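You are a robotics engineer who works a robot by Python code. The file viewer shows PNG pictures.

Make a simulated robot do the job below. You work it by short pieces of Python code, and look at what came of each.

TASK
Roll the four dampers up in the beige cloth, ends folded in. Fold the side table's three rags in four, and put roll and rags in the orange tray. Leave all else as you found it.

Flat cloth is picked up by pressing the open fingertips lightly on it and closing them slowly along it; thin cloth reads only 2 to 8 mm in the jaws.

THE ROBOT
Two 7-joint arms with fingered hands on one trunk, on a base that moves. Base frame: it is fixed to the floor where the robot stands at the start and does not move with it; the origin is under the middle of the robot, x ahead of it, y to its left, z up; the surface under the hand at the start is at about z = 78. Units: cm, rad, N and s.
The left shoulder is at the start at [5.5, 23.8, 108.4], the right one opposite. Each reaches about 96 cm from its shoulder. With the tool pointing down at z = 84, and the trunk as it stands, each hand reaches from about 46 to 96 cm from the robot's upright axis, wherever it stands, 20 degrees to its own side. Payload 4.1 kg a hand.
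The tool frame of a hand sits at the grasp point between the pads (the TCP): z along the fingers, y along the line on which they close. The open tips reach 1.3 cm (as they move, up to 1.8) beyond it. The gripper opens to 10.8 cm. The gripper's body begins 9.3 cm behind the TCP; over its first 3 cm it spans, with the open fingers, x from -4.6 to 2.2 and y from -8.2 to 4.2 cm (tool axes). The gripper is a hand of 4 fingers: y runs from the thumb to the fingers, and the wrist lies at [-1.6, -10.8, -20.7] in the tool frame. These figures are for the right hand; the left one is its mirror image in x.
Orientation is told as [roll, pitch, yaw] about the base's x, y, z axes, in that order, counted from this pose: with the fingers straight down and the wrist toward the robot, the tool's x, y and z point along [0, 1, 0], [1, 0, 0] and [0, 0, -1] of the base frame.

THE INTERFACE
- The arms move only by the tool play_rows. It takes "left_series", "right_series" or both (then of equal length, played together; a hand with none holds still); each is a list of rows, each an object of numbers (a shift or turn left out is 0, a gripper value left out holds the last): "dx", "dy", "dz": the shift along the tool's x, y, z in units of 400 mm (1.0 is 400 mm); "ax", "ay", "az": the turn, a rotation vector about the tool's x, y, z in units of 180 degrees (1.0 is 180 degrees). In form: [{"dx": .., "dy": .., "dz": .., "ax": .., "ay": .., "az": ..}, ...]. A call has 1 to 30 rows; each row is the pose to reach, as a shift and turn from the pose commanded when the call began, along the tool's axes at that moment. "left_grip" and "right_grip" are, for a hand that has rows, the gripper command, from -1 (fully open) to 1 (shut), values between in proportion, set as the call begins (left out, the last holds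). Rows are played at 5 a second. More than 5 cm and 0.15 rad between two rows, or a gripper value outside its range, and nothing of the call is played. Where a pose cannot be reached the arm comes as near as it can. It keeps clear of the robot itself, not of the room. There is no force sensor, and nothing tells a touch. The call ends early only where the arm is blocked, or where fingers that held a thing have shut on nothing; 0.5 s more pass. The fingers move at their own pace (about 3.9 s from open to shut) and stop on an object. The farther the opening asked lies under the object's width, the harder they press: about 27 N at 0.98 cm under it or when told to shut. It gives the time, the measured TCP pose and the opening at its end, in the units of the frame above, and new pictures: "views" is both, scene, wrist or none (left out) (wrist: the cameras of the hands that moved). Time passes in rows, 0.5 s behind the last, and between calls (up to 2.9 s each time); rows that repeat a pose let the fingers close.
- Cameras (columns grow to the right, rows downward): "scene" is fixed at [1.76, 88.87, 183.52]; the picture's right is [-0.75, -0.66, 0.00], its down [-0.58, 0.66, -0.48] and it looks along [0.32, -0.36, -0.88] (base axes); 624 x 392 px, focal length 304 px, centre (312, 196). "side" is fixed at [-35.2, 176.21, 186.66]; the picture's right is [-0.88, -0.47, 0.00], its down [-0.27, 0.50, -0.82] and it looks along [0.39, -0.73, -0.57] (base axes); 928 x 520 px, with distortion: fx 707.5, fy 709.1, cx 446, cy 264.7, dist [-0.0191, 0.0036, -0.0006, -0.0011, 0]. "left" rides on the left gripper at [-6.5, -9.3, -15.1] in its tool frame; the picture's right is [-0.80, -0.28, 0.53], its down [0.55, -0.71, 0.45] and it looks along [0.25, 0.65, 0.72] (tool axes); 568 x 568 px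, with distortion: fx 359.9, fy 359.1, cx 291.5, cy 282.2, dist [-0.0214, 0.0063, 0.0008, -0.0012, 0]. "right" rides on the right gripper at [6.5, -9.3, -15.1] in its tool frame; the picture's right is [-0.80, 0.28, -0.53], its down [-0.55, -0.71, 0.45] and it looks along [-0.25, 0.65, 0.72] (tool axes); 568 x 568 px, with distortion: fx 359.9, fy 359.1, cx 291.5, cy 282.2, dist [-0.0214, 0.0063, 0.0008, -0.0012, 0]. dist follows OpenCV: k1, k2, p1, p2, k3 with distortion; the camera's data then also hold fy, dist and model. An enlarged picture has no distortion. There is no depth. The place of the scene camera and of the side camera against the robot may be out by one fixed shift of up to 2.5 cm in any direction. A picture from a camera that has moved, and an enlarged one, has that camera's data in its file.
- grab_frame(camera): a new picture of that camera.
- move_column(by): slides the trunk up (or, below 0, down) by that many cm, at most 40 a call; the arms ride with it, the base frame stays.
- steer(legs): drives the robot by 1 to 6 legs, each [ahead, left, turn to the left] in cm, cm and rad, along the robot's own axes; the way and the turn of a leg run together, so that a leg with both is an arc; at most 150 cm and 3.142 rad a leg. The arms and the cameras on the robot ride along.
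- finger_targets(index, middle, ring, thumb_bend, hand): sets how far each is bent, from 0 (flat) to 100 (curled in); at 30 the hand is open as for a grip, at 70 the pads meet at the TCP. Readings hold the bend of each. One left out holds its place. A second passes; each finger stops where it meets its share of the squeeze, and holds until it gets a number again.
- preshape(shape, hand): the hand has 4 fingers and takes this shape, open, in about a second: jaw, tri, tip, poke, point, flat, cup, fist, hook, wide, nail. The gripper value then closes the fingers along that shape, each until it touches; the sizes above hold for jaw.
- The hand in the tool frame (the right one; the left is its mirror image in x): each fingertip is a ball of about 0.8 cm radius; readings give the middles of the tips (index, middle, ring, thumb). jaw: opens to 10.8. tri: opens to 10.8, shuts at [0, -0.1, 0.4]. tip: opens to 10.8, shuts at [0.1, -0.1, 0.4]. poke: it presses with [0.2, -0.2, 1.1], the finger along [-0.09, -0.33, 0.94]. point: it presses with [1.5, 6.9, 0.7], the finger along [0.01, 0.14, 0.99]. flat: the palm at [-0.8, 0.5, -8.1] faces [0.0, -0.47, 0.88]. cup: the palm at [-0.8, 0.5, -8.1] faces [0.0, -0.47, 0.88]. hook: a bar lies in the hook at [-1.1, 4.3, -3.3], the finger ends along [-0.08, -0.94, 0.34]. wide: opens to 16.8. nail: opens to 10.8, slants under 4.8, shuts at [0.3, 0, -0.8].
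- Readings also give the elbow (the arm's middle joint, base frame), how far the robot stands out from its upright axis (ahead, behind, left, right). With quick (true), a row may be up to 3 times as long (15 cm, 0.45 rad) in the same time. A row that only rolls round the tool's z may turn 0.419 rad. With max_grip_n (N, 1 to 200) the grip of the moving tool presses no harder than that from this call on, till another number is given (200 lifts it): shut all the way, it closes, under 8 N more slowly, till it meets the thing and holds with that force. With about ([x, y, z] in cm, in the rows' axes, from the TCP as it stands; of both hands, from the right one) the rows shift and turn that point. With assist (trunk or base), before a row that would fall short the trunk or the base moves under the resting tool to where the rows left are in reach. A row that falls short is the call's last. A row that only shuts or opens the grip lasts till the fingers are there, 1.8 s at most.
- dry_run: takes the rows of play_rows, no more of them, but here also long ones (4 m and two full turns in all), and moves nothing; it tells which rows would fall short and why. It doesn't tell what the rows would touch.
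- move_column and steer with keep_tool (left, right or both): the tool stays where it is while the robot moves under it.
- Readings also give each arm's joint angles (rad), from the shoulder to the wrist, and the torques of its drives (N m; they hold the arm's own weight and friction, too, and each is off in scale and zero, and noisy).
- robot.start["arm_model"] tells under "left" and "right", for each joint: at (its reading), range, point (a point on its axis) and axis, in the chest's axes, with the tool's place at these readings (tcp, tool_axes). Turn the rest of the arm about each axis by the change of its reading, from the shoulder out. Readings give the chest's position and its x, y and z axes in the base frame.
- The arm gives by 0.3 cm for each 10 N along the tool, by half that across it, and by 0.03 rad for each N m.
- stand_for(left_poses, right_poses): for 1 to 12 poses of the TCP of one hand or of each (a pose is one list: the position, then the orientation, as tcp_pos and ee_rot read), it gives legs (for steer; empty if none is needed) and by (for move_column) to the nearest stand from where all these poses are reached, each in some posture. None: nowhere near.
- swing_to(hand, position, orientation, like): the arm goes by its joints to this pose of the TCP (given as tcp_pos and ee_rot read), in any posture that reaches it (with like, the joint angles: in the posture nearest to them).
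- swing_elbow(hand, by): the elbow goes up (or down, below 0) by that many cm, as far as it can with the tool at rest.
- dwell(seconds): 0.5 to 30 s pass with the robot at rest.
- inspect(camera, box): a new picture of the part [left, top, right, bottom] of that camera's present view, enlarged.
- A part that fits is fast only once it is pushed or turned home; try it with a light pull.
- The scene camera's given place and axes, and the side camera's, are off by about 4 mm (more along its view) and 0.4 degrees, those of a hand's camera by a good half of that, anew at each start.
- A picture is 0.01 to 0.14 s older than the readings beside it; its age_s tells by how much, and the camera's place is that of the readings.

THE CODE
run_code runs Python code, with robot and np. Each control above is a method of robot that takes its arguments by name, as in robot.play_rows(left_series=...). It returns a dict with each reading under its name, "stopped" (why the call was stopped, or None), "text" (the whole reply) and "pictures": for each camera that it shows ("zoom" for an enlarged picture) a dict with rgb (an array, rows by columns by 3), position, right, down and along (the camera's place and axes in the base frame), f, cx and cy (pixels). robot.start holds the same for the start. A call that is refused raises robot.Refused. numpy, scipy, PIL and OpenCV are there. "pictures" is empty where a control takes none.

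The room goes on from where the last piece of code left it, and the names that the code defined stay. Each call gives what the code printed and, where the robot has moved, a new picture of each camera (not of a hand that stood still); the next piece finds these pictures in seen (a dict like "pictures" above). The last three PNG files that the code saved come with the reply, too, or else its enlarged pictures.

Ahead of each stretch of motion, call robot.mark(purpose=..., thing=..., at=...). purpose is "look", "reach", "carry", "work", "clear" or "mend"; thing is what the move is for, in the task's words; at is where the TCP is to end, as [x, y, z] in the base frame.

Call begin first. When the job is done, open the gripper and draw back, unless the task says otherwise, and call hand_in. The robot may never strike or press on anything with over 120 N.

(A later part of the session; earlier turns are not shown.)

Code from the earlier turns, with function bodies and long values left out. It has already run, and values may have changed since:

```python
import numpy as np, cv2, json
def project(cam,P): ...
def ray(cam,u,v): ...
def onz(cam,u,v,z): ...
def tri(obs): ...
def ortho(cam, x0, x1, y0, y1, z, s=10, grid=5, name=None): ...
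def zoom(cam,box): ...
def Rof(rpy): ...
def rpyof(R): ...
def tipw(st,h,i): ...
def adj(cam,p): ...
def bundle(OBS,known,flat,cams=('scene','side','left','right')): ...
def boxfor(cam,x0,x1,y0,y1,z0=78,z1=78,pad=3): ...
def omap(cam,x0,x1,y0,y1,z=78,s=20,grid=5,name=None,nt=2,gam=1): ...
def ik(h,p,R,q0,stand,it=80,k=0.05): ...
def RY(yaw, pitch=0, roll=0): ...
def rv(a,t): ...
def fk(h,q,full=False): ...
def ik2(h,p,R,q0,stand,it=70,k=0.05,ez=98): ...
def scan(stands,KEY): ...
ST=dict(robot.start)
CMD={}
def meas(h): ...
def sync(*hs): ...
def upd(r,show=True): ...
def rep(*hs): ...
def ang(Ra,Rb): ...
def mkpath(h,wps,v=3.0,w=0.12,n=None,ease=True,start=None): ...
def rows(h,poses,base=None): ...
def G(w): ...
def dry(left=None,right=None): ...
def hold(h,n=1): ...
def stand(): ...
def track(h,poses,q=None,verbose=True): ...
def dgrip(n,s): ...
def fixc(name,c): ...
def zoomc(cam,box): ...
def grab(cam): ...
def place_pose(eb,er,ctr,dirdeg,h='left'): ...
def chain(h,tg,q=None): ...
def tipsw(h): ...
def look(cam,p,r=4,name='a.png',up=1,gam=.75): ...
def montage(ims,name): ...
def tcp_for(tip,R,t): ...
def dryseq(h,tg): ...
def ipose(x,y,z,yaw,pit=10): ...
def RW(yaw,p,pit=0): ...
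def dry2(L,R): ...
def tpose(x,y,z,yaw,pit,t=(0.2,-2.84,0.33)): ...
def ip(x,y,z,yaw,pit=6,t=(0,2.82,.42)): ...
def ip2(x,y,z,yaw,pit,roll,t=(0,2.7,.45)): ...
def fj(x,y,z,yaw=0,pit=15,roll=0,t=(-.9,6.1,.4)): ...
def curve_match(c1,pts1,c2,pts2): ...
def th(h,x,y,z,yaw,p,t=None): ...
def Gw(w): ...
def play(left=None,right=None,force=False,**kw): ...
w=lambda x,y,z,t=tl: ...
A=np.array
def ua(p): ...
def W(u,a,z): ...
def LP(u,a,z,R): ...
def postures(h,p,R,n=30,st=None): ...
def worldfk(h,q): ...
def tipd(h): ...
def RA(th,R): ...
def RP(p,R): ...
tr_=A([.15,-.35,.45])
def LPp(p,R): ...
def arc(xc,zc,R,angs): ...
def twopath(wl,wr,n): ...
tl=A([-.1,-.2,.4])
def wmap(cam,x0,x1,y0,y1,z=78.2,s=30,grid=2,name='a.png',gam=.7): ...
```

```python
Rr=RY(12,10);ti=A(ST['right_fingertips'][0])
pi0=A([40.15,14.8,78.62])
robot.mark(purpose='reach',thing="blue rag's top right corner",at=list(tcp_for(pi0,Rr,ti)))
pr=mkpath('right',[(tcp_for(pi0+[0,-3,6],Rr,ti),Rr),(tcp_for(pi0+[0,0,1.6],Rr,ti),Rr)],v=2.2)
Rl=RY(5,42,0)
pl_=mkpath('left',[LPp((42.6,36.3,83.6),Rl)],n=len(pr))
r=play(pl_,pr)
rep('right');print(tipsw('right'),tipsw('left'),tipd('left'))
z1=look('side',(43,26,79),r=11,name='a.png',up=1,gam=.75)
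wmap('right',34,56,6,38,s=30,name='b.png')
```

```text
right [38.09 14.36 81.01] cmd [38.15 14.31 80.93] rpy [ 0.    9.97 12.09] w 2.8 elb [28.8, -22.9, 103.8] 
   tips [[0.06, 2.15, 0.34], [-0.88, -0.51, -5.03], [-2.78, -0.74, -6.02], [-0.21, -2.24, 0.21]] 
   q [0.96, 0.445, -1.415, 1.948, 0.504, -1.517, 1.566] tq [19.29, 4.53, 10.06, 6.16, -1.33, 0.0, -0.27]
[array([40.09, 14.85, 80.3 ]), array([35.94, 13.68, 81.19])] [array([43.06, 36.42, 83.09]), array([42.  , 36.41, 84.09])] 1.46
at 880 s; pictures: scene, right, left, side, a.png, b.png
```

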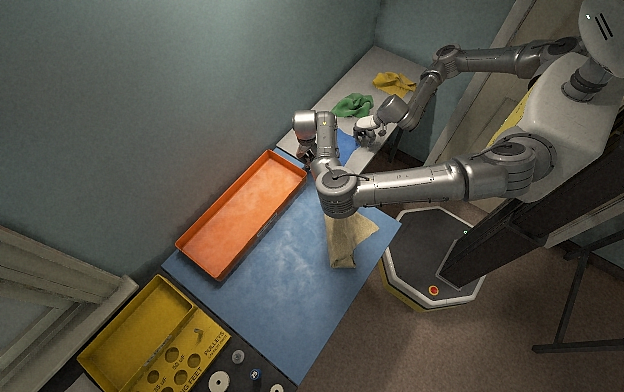

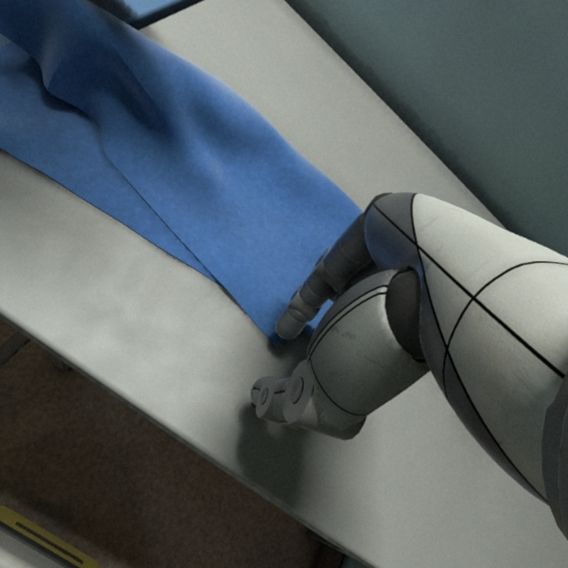

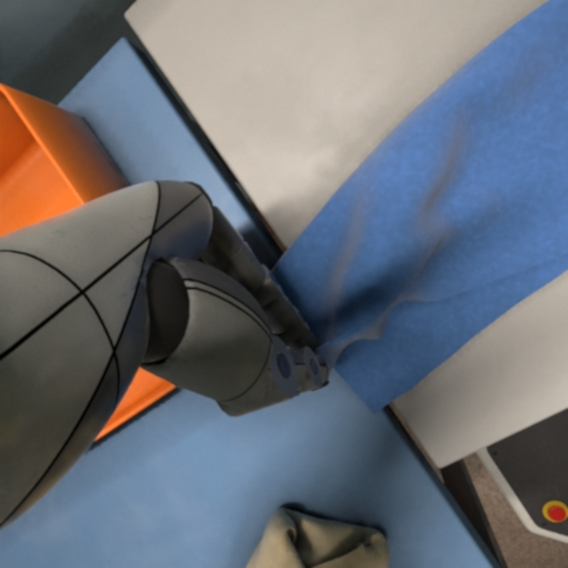

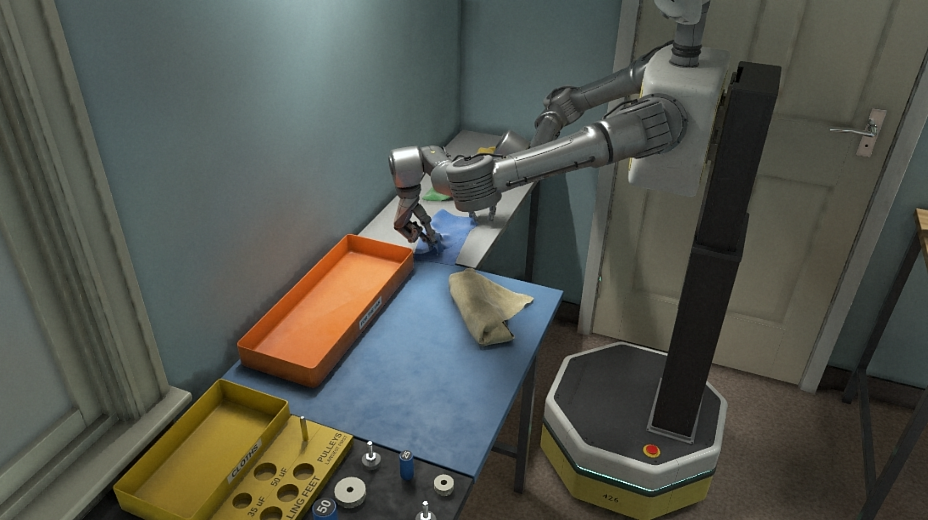

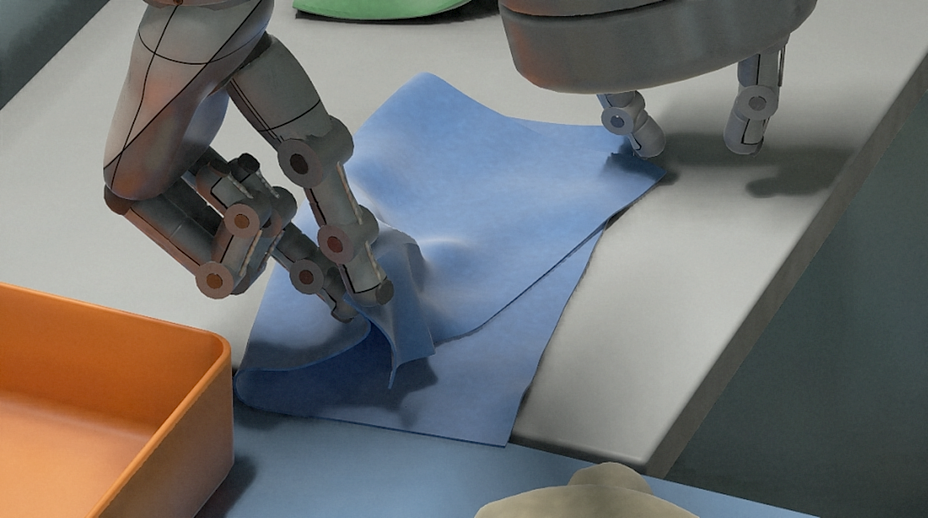

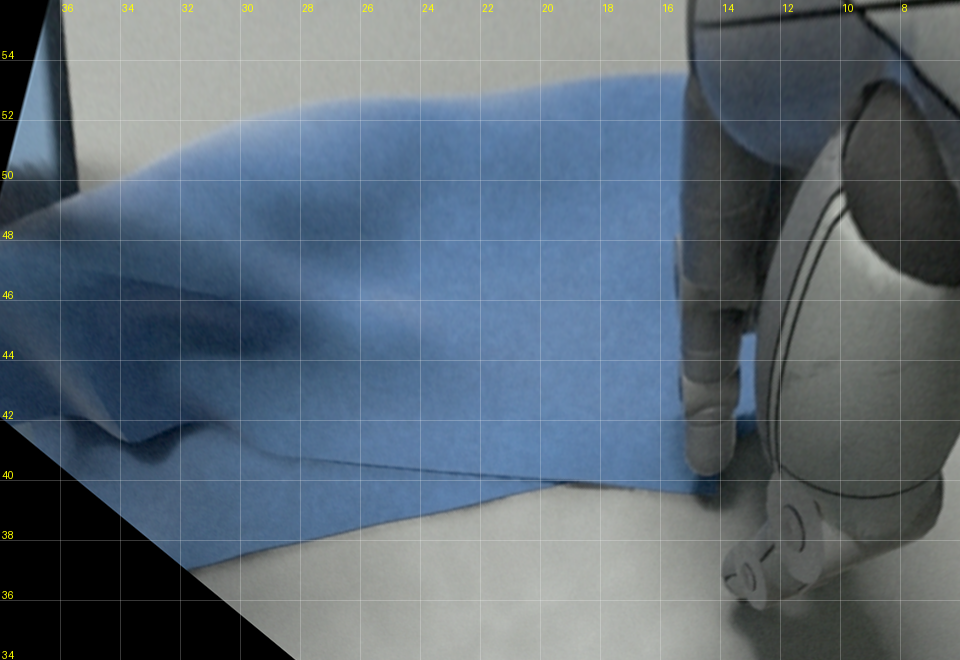

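```python
pi0=A([40.2,14.8,78.6]);pi1=pi0+[0.8,-2.8,0]
robot.mark(purpose='work',thing="blue rag's top right corner (slide it square)",at=list(tcp_for(pi1,Rr,ti)))
p1=mkpath('right',[(tcp_for(pi0,Rr,ti),Rr)],n=4)
p2=mkpath('right',[(tcp_for(pi1,Rr,ti),Rr)],n=7,start=p1[-1])
r=play(None,p1+p2)
rep('right');print(tipsw('right'))
z1=look('side',(43,26,79),r=11,name='a.png',up=1,gam=.75)
wmap('right',34,56,6,38,s=30,name='b.png')
```

```text
right [38.96 11.77 79.73] cmd [39.   11.51 79.31] rpy [ 0.17  9.63 12.32] w 2.7 elb [28.2, -25.4, 103.8] 
   tips [[0.08, 1.93, 0.32], [-0.93, -0.4, -5.12], [-2.78, -0.74, -6.02], [-0.21, -2.24, 0.21]] 
   q [0.934, 0.506, -1.428, 1.953, 0.48, -1.456, 1.546] tq [15.4, 6.23, 7.22, 3.42, -0.31, -0.58, -0.41]
[array([40.75, 12.24, 79.09]), array([36.81, 11.09, 79.9 ])]
at 883 s; pictures: scene, right, side, a.png, b.png
```

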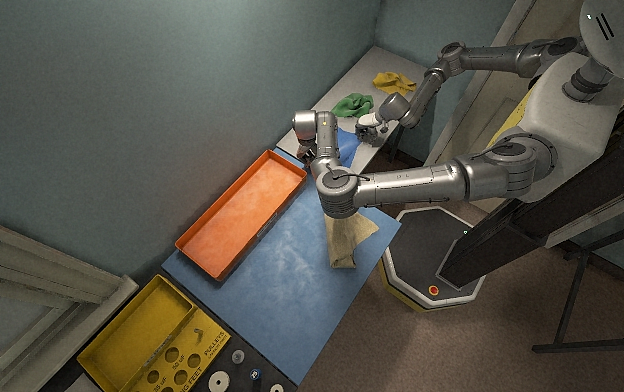

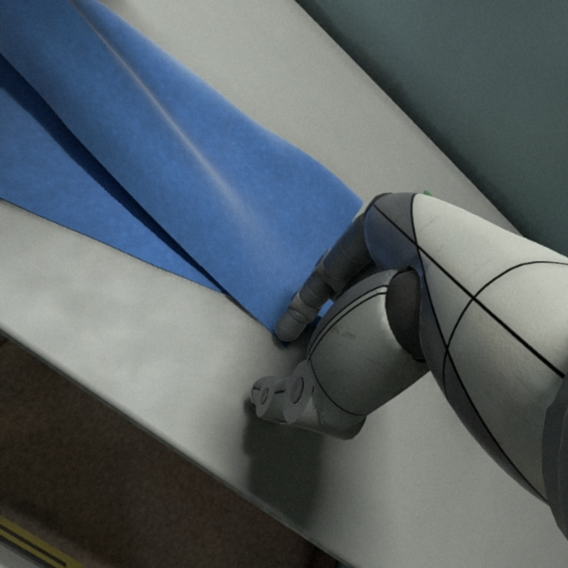

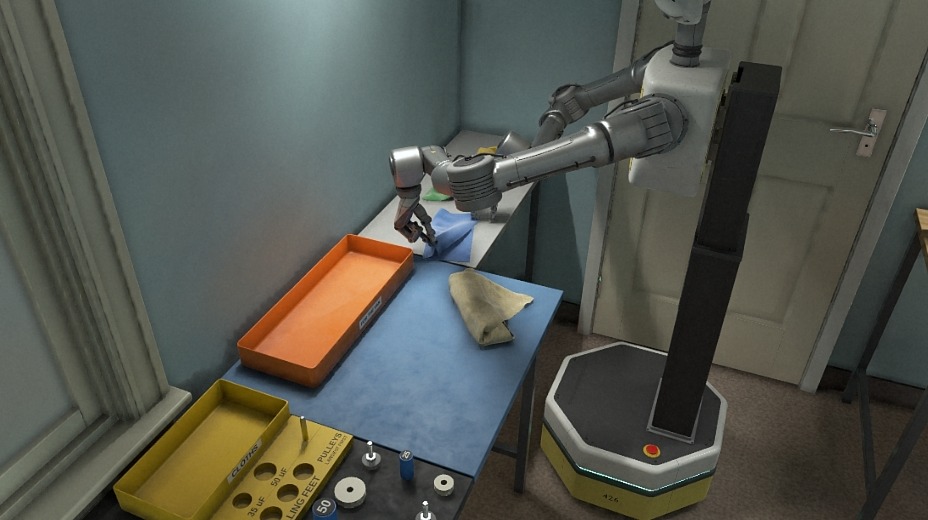

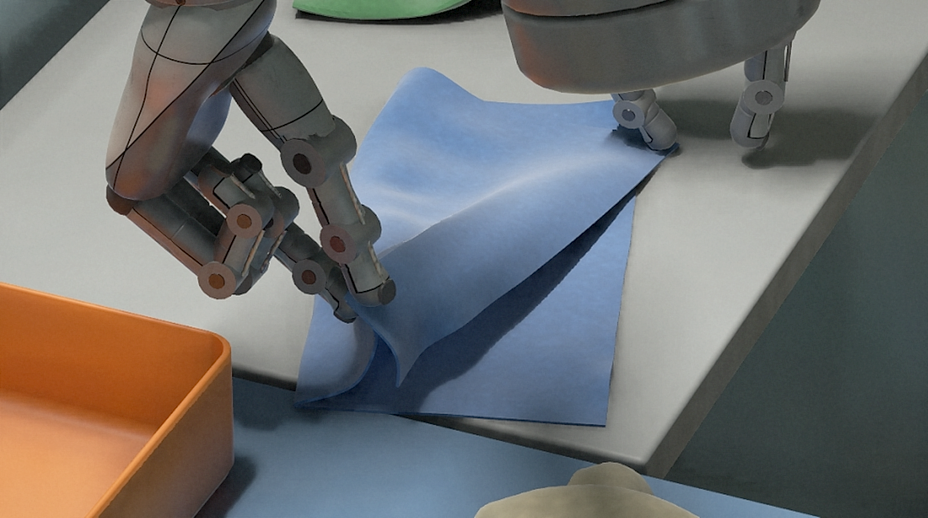

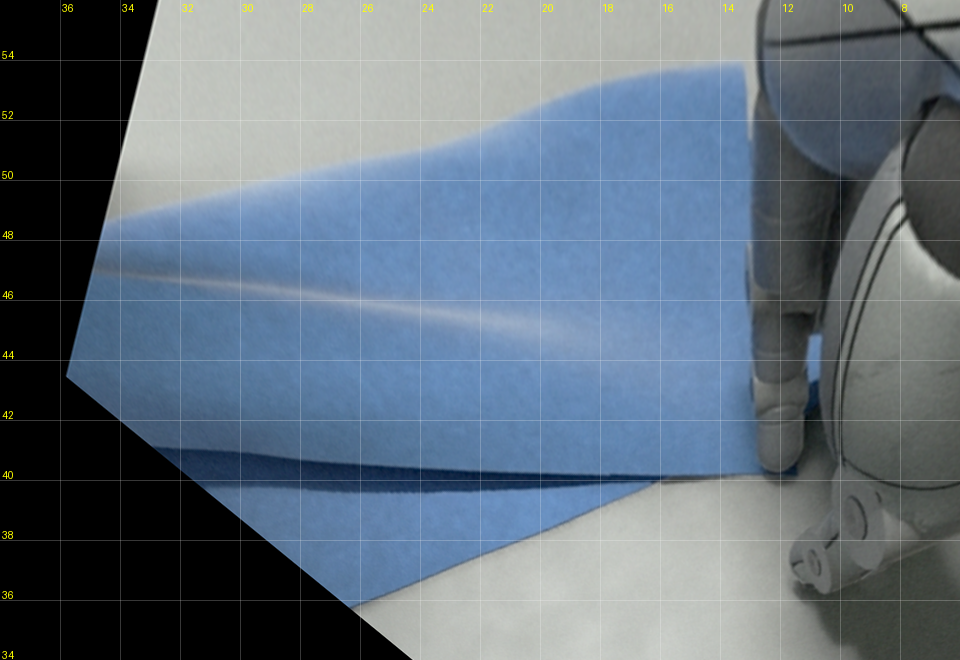

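```python
a=omap('side',28,58,6,42,78.2,s=24,grid=2,name='a.png',nt=2,gam=.8)
wmap('left',28,58,6,42,s=24,name='b.png')
print(tipsw('left'),tipd('left'))
```

```text
[array([42.87, 36.37, 83.19]), array([41.9 , 36.38, 84.1 ])] 1.33
at 886 s; pictures: a.png, b.png
```

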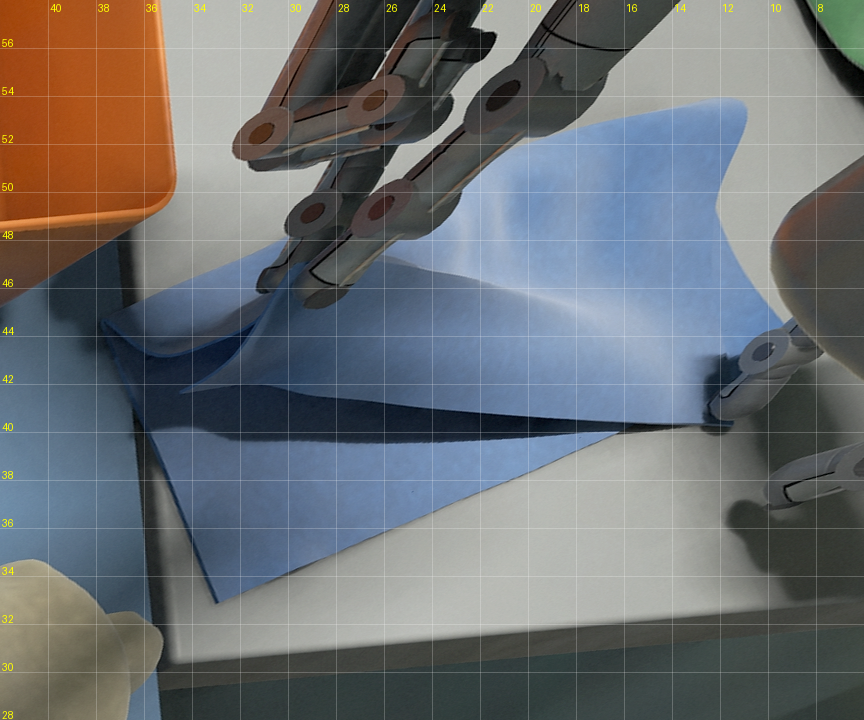

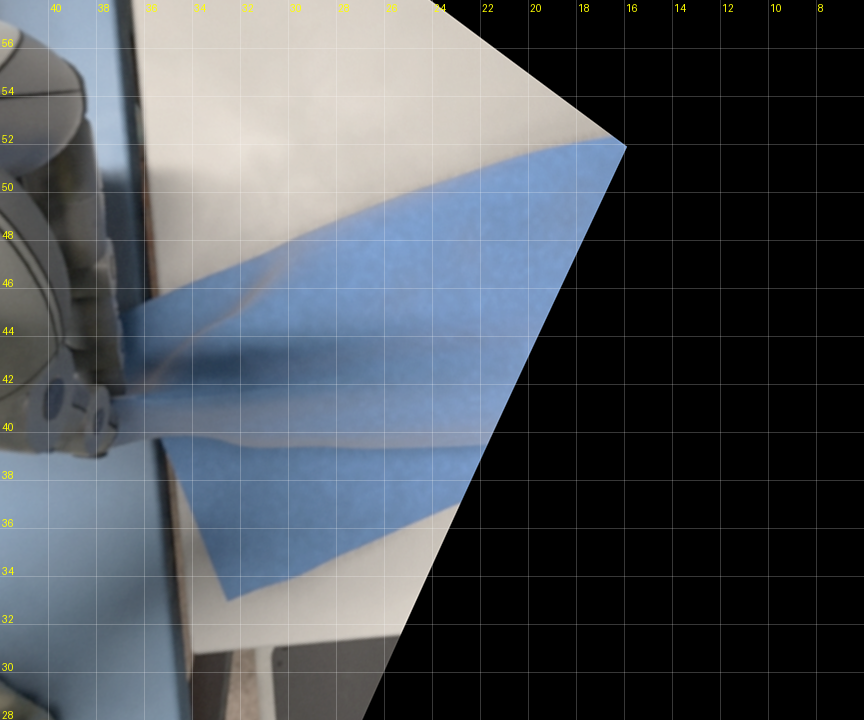

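```python
B0=A([32.9,32.8]);e_=A([0.395,-0.919]);n_=A([0.919,0.395])
def BF(a,b,z): return np.r_[B0+a*e_+b*n_,z]
robot.mark(purpose='clear',thing="blue rag's right corner",at=[41,3,88])
pr=mkpath('right',[(CMD['right'][0]+[0,0,2.5],Rr),(A([40,1,88]),RY(12,0))],v=2)
play(None,pr)
Rl2=RY(18,42,0)
robot.mark(purpose='work',thing="blue rag's top layer (fold over the bottom one)",at=list(BF(.8,2.8,83)))
pl_=mkpath('left',[LPp(BF(-.8,6,83.4),RY(13,42)),LPp(BF(-.8,3.2,83.1),Rl2),LPp(BF(.9,2.8,82.9),Rl2)],v=.9)
print(len(pl_));play(pl_,None)
print(tipsw('left'),tipd('left'))
a=omap('side',28,58,4,42,78.2,s=24,grid=2,name='a.png',nt=2,gam=.8)
wmap('right',28,58,4,42,s=24,name='b.png')
z1=look('side',(41,26,79),r=11,name='c.png',up=1,gam=.75)
```

```text
13
[array([36.13, 33.23, 82.53]), array([35.28, 33.03, 83.42])] 1.24
at 892 s; pictures: scene, right, left, side, a.png, b.png, c.png
```

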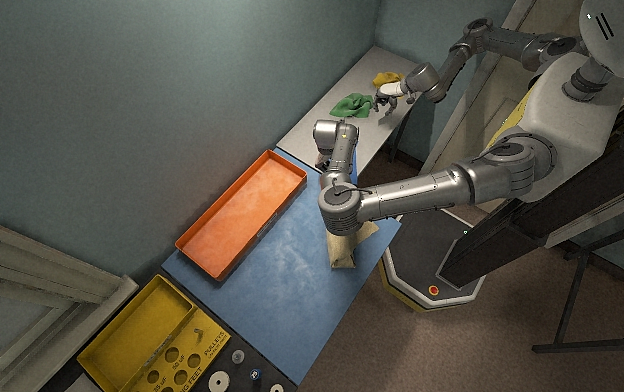

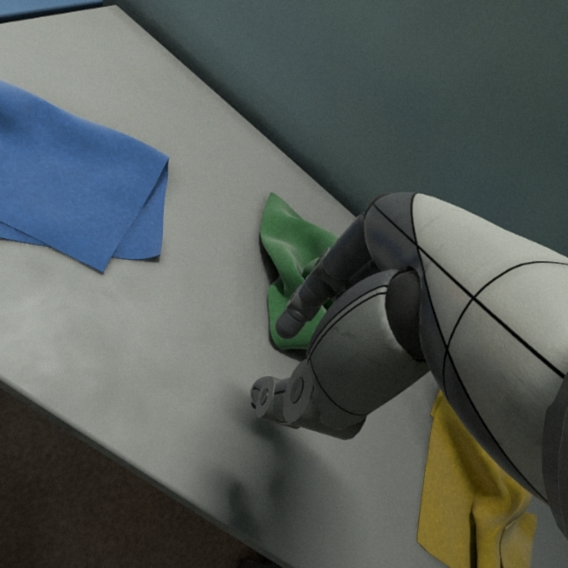

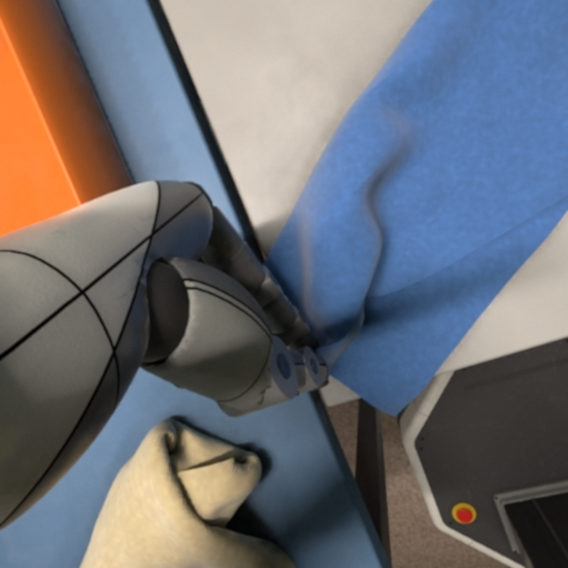

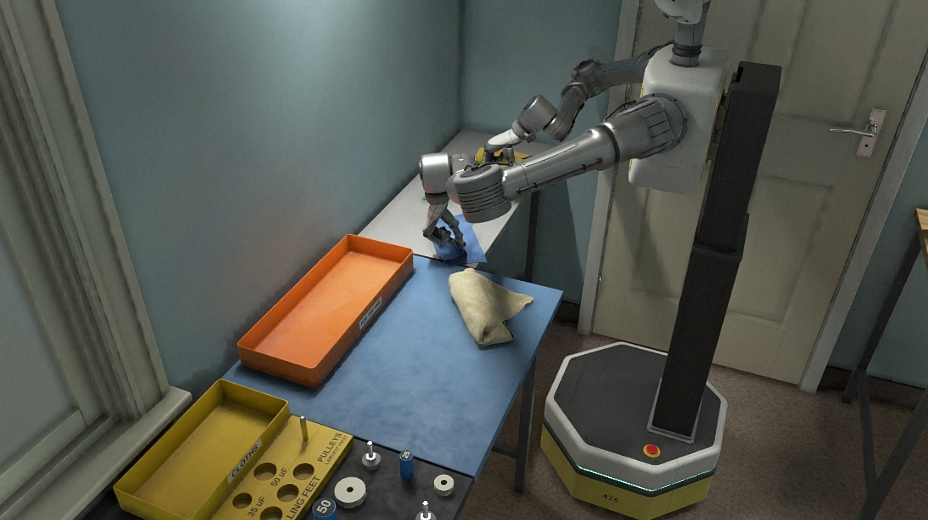

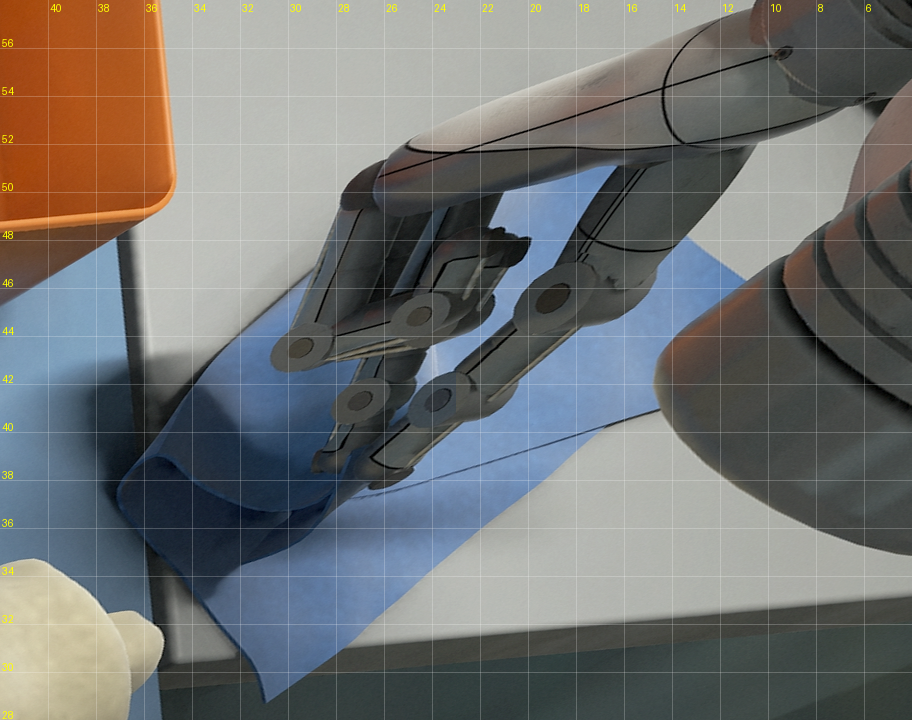

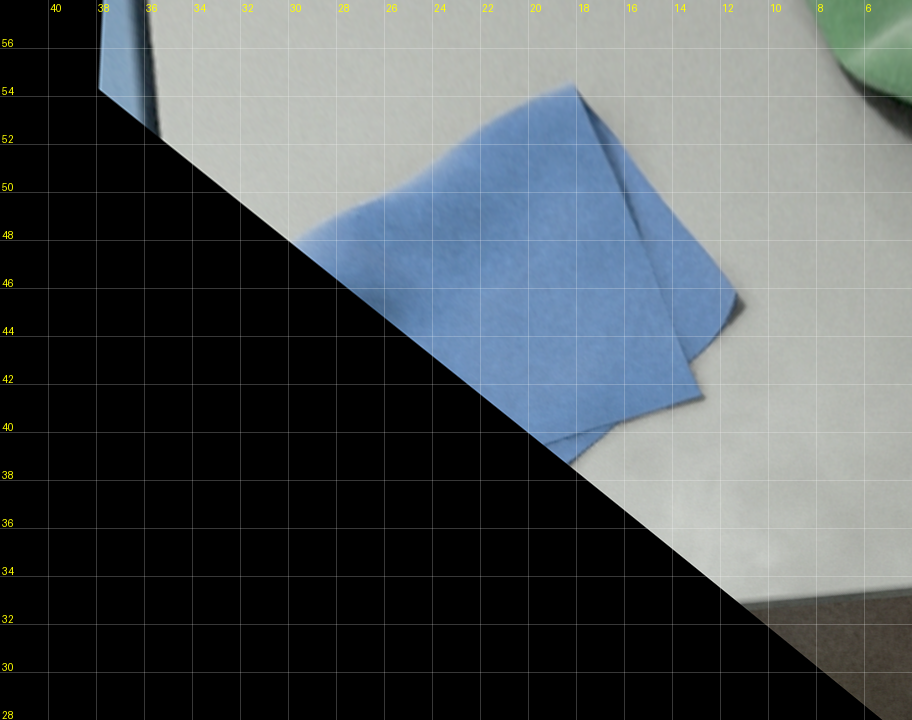

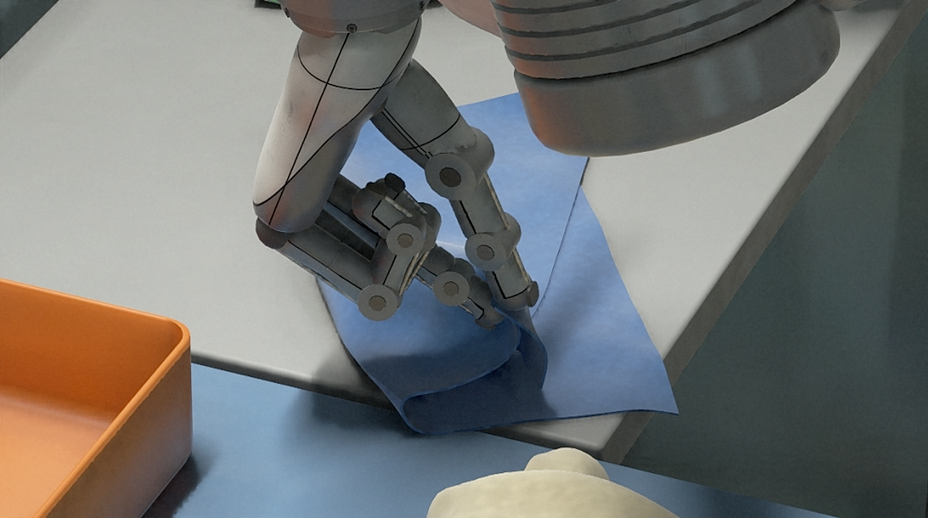

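```python
cR=look('right',(45,13,78.3),r=4,name='a.png',up=1,gam=.7)
cS=look('scene',(45,13,78.3),r=7,name='b.png',up=2,gam=.7)
```

```text
at 892 s; pictures: a.png, b.png
```

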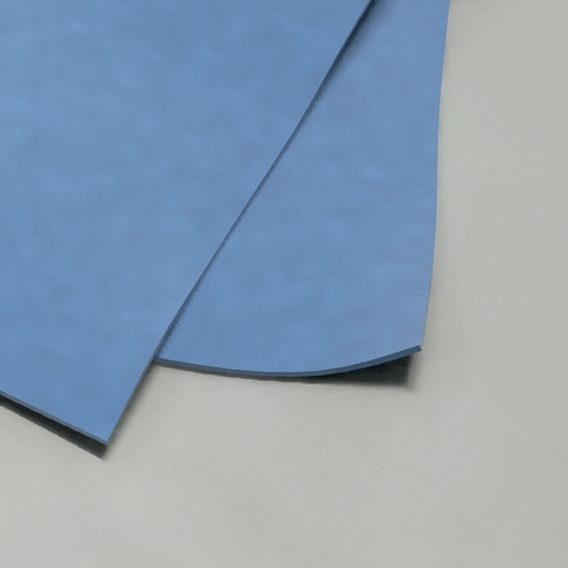

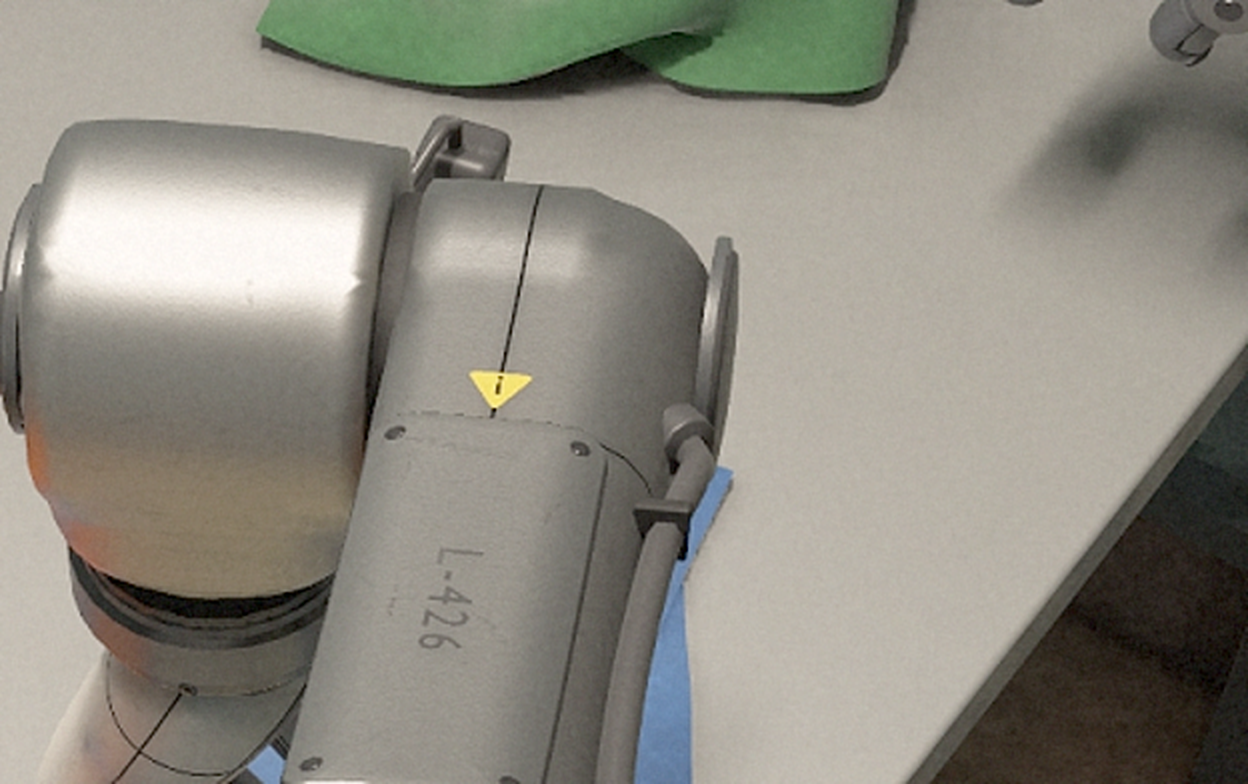

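```python
BR=onz(cR,421,350,78.7);print(BR,onz(cR,157,360,78.1),onz(cR,107,443,78.4),onz(cR,450,0,78.1),onz(cR,372,0,78.6))
e_=A([0.651,-0.759,0]);n_=A([0.759,0.651,0])
tt=A(ST['right_fingertips'][3])
pin=BR-1.05*e_+1.05*n_;pin[2]=78.75
Rp=RY(25,-22)
robot.mark(purpose='reach',thing="blue rag's bottom right corner",at=list(tcp_for(pin,Rp,tt)))
pr=mkpath('right',[(tcp_for(pin+[0,-1,4],Rp,tt),Rp),(tcp_for(pin,Rp,tt),Rp)],v=1.6)
print(len(pr));play(None,pr)
rep('right');print(pin,tipsw('right'))
look('right',pin,r=6,name='a.png',gam=.7)
```

```text
[45.45 11.1  78.7 ] [42.93 13.26 78.1 ] [41.44 12.64 78.4 ] [51.13 15.43 78.1 ] [49.62 15.84 78.6 ]
14
right [47.19 13.67 80.07] cmd [47.29 13.61 79.78] rpy [  0.29 -21.89  24.98] w 2.8 elb [24.7, -28.1, 100.3] 
   tips [[-0.01, 2.05, 0.49], [-0.92, -0.37, -5.1], [-2.78, -0.74, -6.02], [-0.11, -1.87, 0.2]] 
   q [0.801, 0.541, -1.464, 1.754, -0.237, -1.026, 1.566] tq [16.89, 5.0, 8.03, 5.53, -0.32, 0.08, -0.34]
[45.57 12.58 78.75] [array([49.08, 14.54, 80.38]), array([45.73, 12.87, 79.19])]
at 895 s; pictures: scene, right, side, a.png
```

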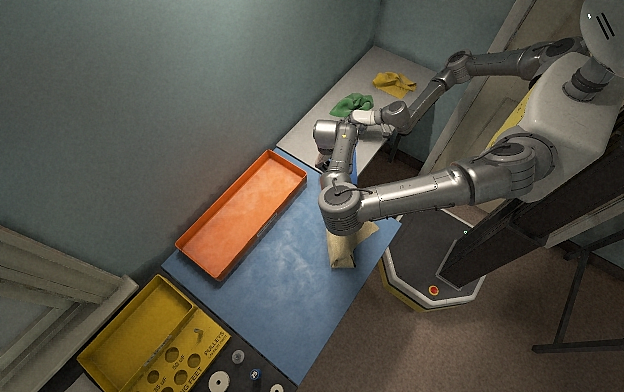

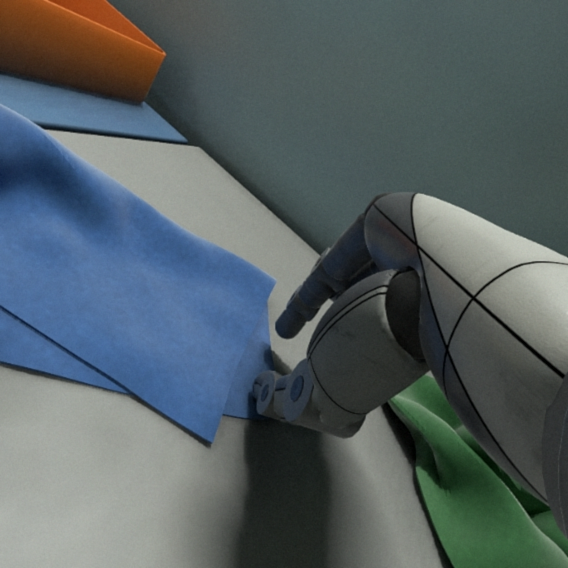

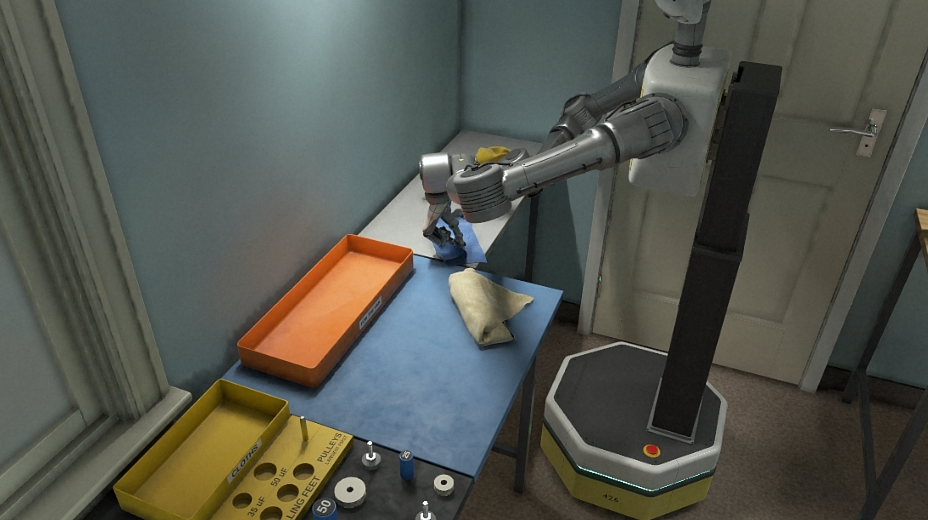

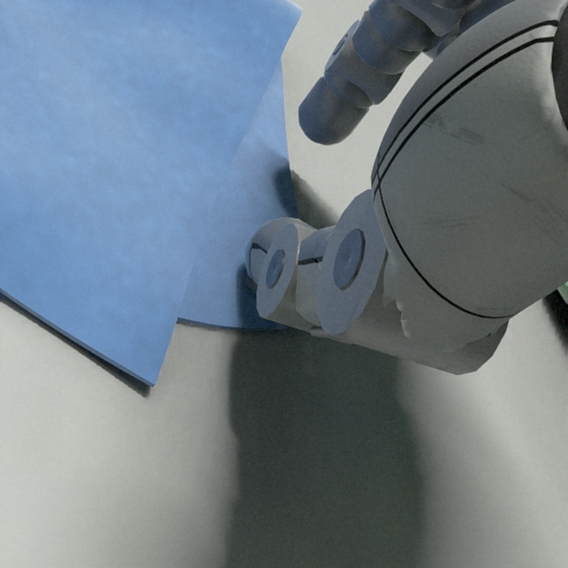

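```python
robot.mark(purpose='mend',thing="blue rag (open the skewed fold)",at=[55,32,86])
Rp2=RY(12,-22)
def PIN(x,y,R): return (tcp_for([x,y,78.78],R,tt),R)
wl=[LPp((40,33.5,87.5),RY(12,35)),LPp((47,33,90),RY(7,22)),LPp((55,32,86.5),RY(3,10))]
wr=[PIN(45.3,12.4,RY(24,-22)),PIN(43.8,11.3,RY(19,-22)),PIN(41.3,9.6,Rp2)]
L,R_=twopath(wl,wr,20)
play(L,R_)
print(tipsw('right'),tipsw('left'),tipd('left'))
a=omap('side',28,68,0,42,78.2,s=18,grid=2,name='a.png',nt=2,gam=.8)
wmap('right',28,68,0,42,s=18,name='b.png')
wmap('left',28,68,0,42,s=18,name='c.png')
```

```text
[array([45.28, 10.8 , 80.56]), array([41.47,  9.86, 79.22])] [array([55.6 , 32.08, 86.34]), array([54.2 , 32.08, 86.6 ])] 1.42
at 900 s; pictures: scene, right, left, side, a.png, b.png, c.png
```

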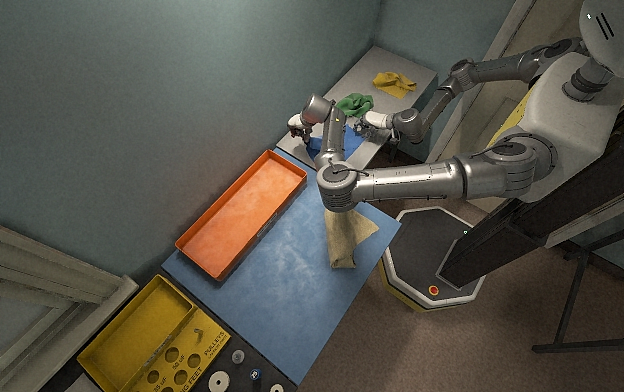

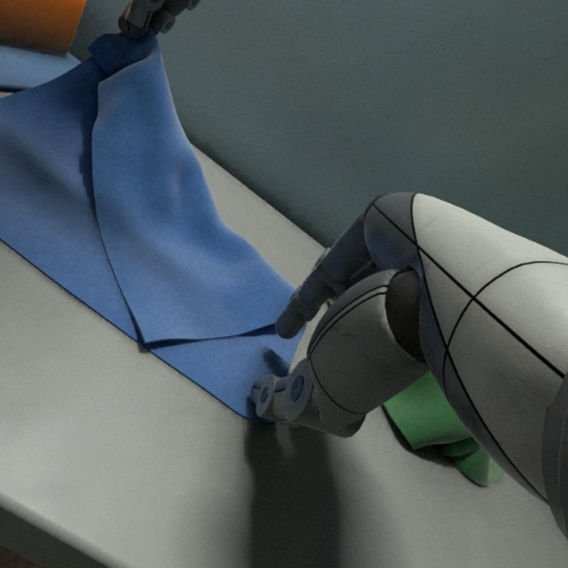

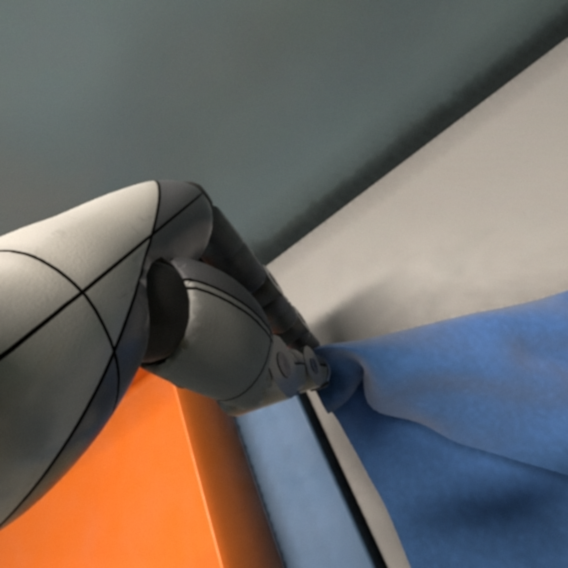

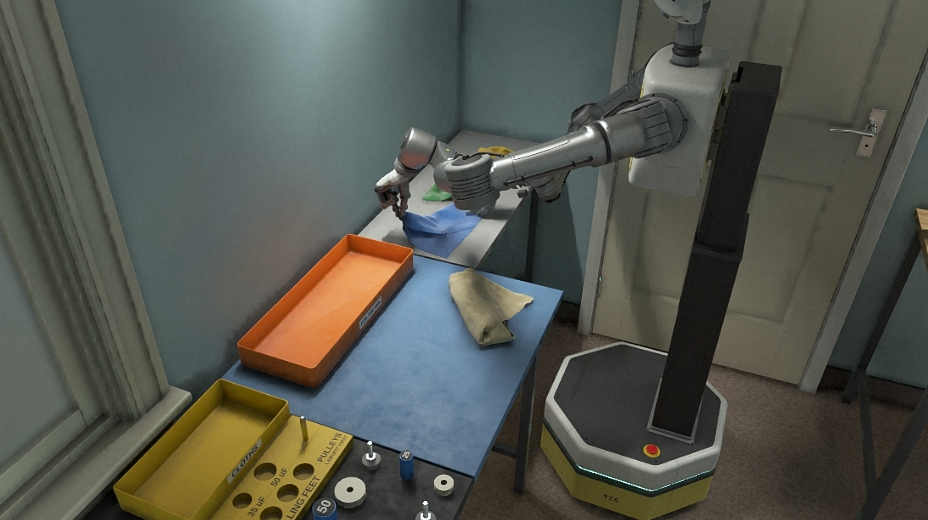

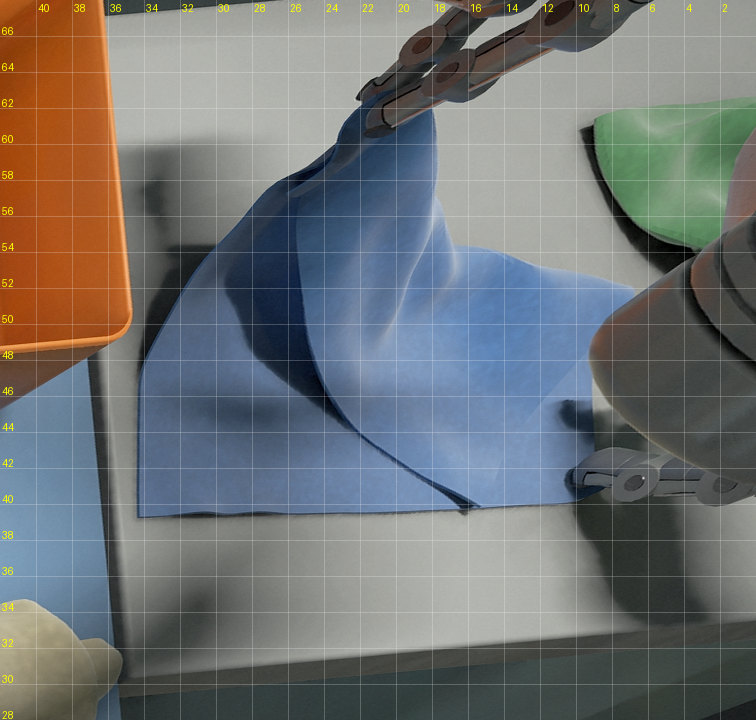

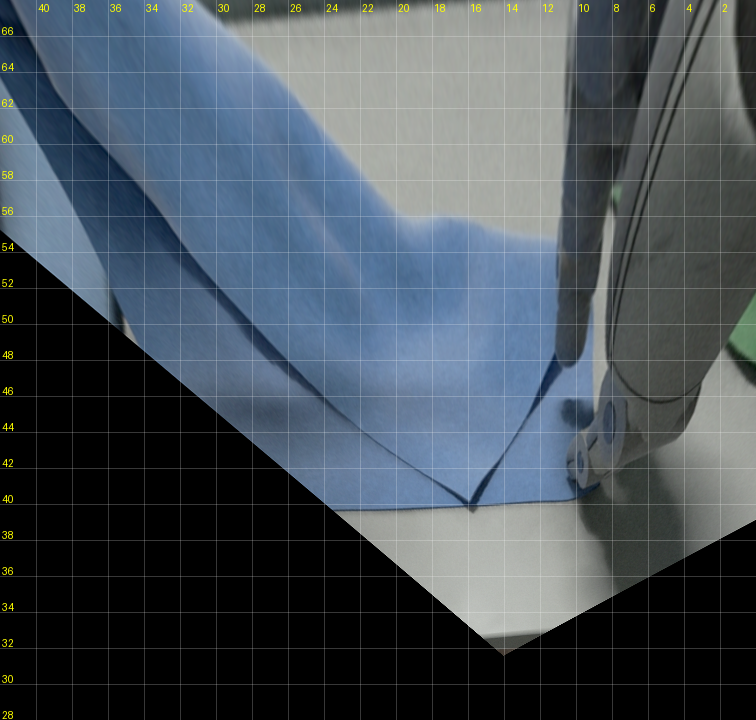

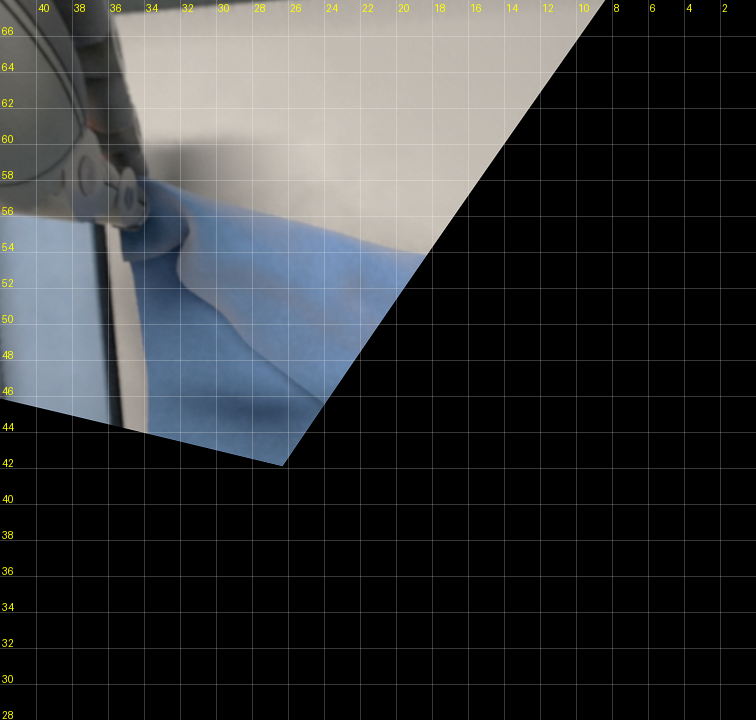

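```python
robot.mark(purpose='clear',thing="blue rag's far corner",at=[58,32,83])
play(mkpath('left',[LPp((58.5,32,83),RY(3,3))],v=1.3),None)
play(hold('left',4),None,lw=4.2)
RL=RY(2);RR=RY(2)
gl=A([43.3,32.9,78.97]);gr=A([44.0,10.0,78.97])
robot.mark(purpose='reach',thing="blue rag's two near corners",at=list(gl))
L=mkpath('left',[(A([57.5,32.3,88]),RY(3,3)),(A([47,33,88]),RL),(gl+[0,0,3],RL)],v=2.2)
R_=mkpath('right',[(CMD['right'][0]+[0,0,2],Rp2),(gr+[0,0,3],RR)],n=len(L))
play(L,R_,rw=3.8)
rep();print(tipsw('left'),tipsw('right'))
a=omap('side',28,68,0,42,78.2,s=18,grid=2,name='a.png',nt=2,gam=.8)
wmap('right',34,56,4,24,s=30,name='b.png')
wmap('left',34,56,20,40,s=30,name='c.png')
```

```text
left [43.26 33.02 81.99] cmd [43.3  32.9  81.97] rpy [0.   0.   2.01] w 4.28 elb [12.8, 61.0, 110.9] 
   tips [[0.03, 2.94, 0.36], [0.97, -0.4, -5.09], [2.73, -0.8, -6.01], [0.2, -3.06, 0.22]] 
   q [0.806, 1.049, -1.367, 2.073, 0.333, -1.11, 1.494] tq [16.34, 8.9, 7.03, 4.38, -1.98, -0.06, 0.11]
right [43.93 10.13 82.07] cmd [44.   10.   81.97] rpy [0.11 0.   1.89] w 3.73 elb [25.3, -24.99, 99.5] 
   tips [[0.07, 2.63, 0.53], [-0.99, -0.48, -5.07], [-2.78, -0.74, -6.02], [-0.22, -2.82, 0.32]] 
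   q [0.803, 0.456, -1.258, 1.904, 0.239, -1.587, 1.522] tq [19.7, 3.49, 9.72, 6.47, -1.46, -0.04, -0.22]
[array([46.2 , 33.15, 81.63]), array([40.19, 33.11, 81.77])] [array([46.56, 10.29, 81.54]), array([41.12,  9.82, 81.75])]
at 906 s; pictures: scene, right, left, side, a.png, b.png, c.png
```

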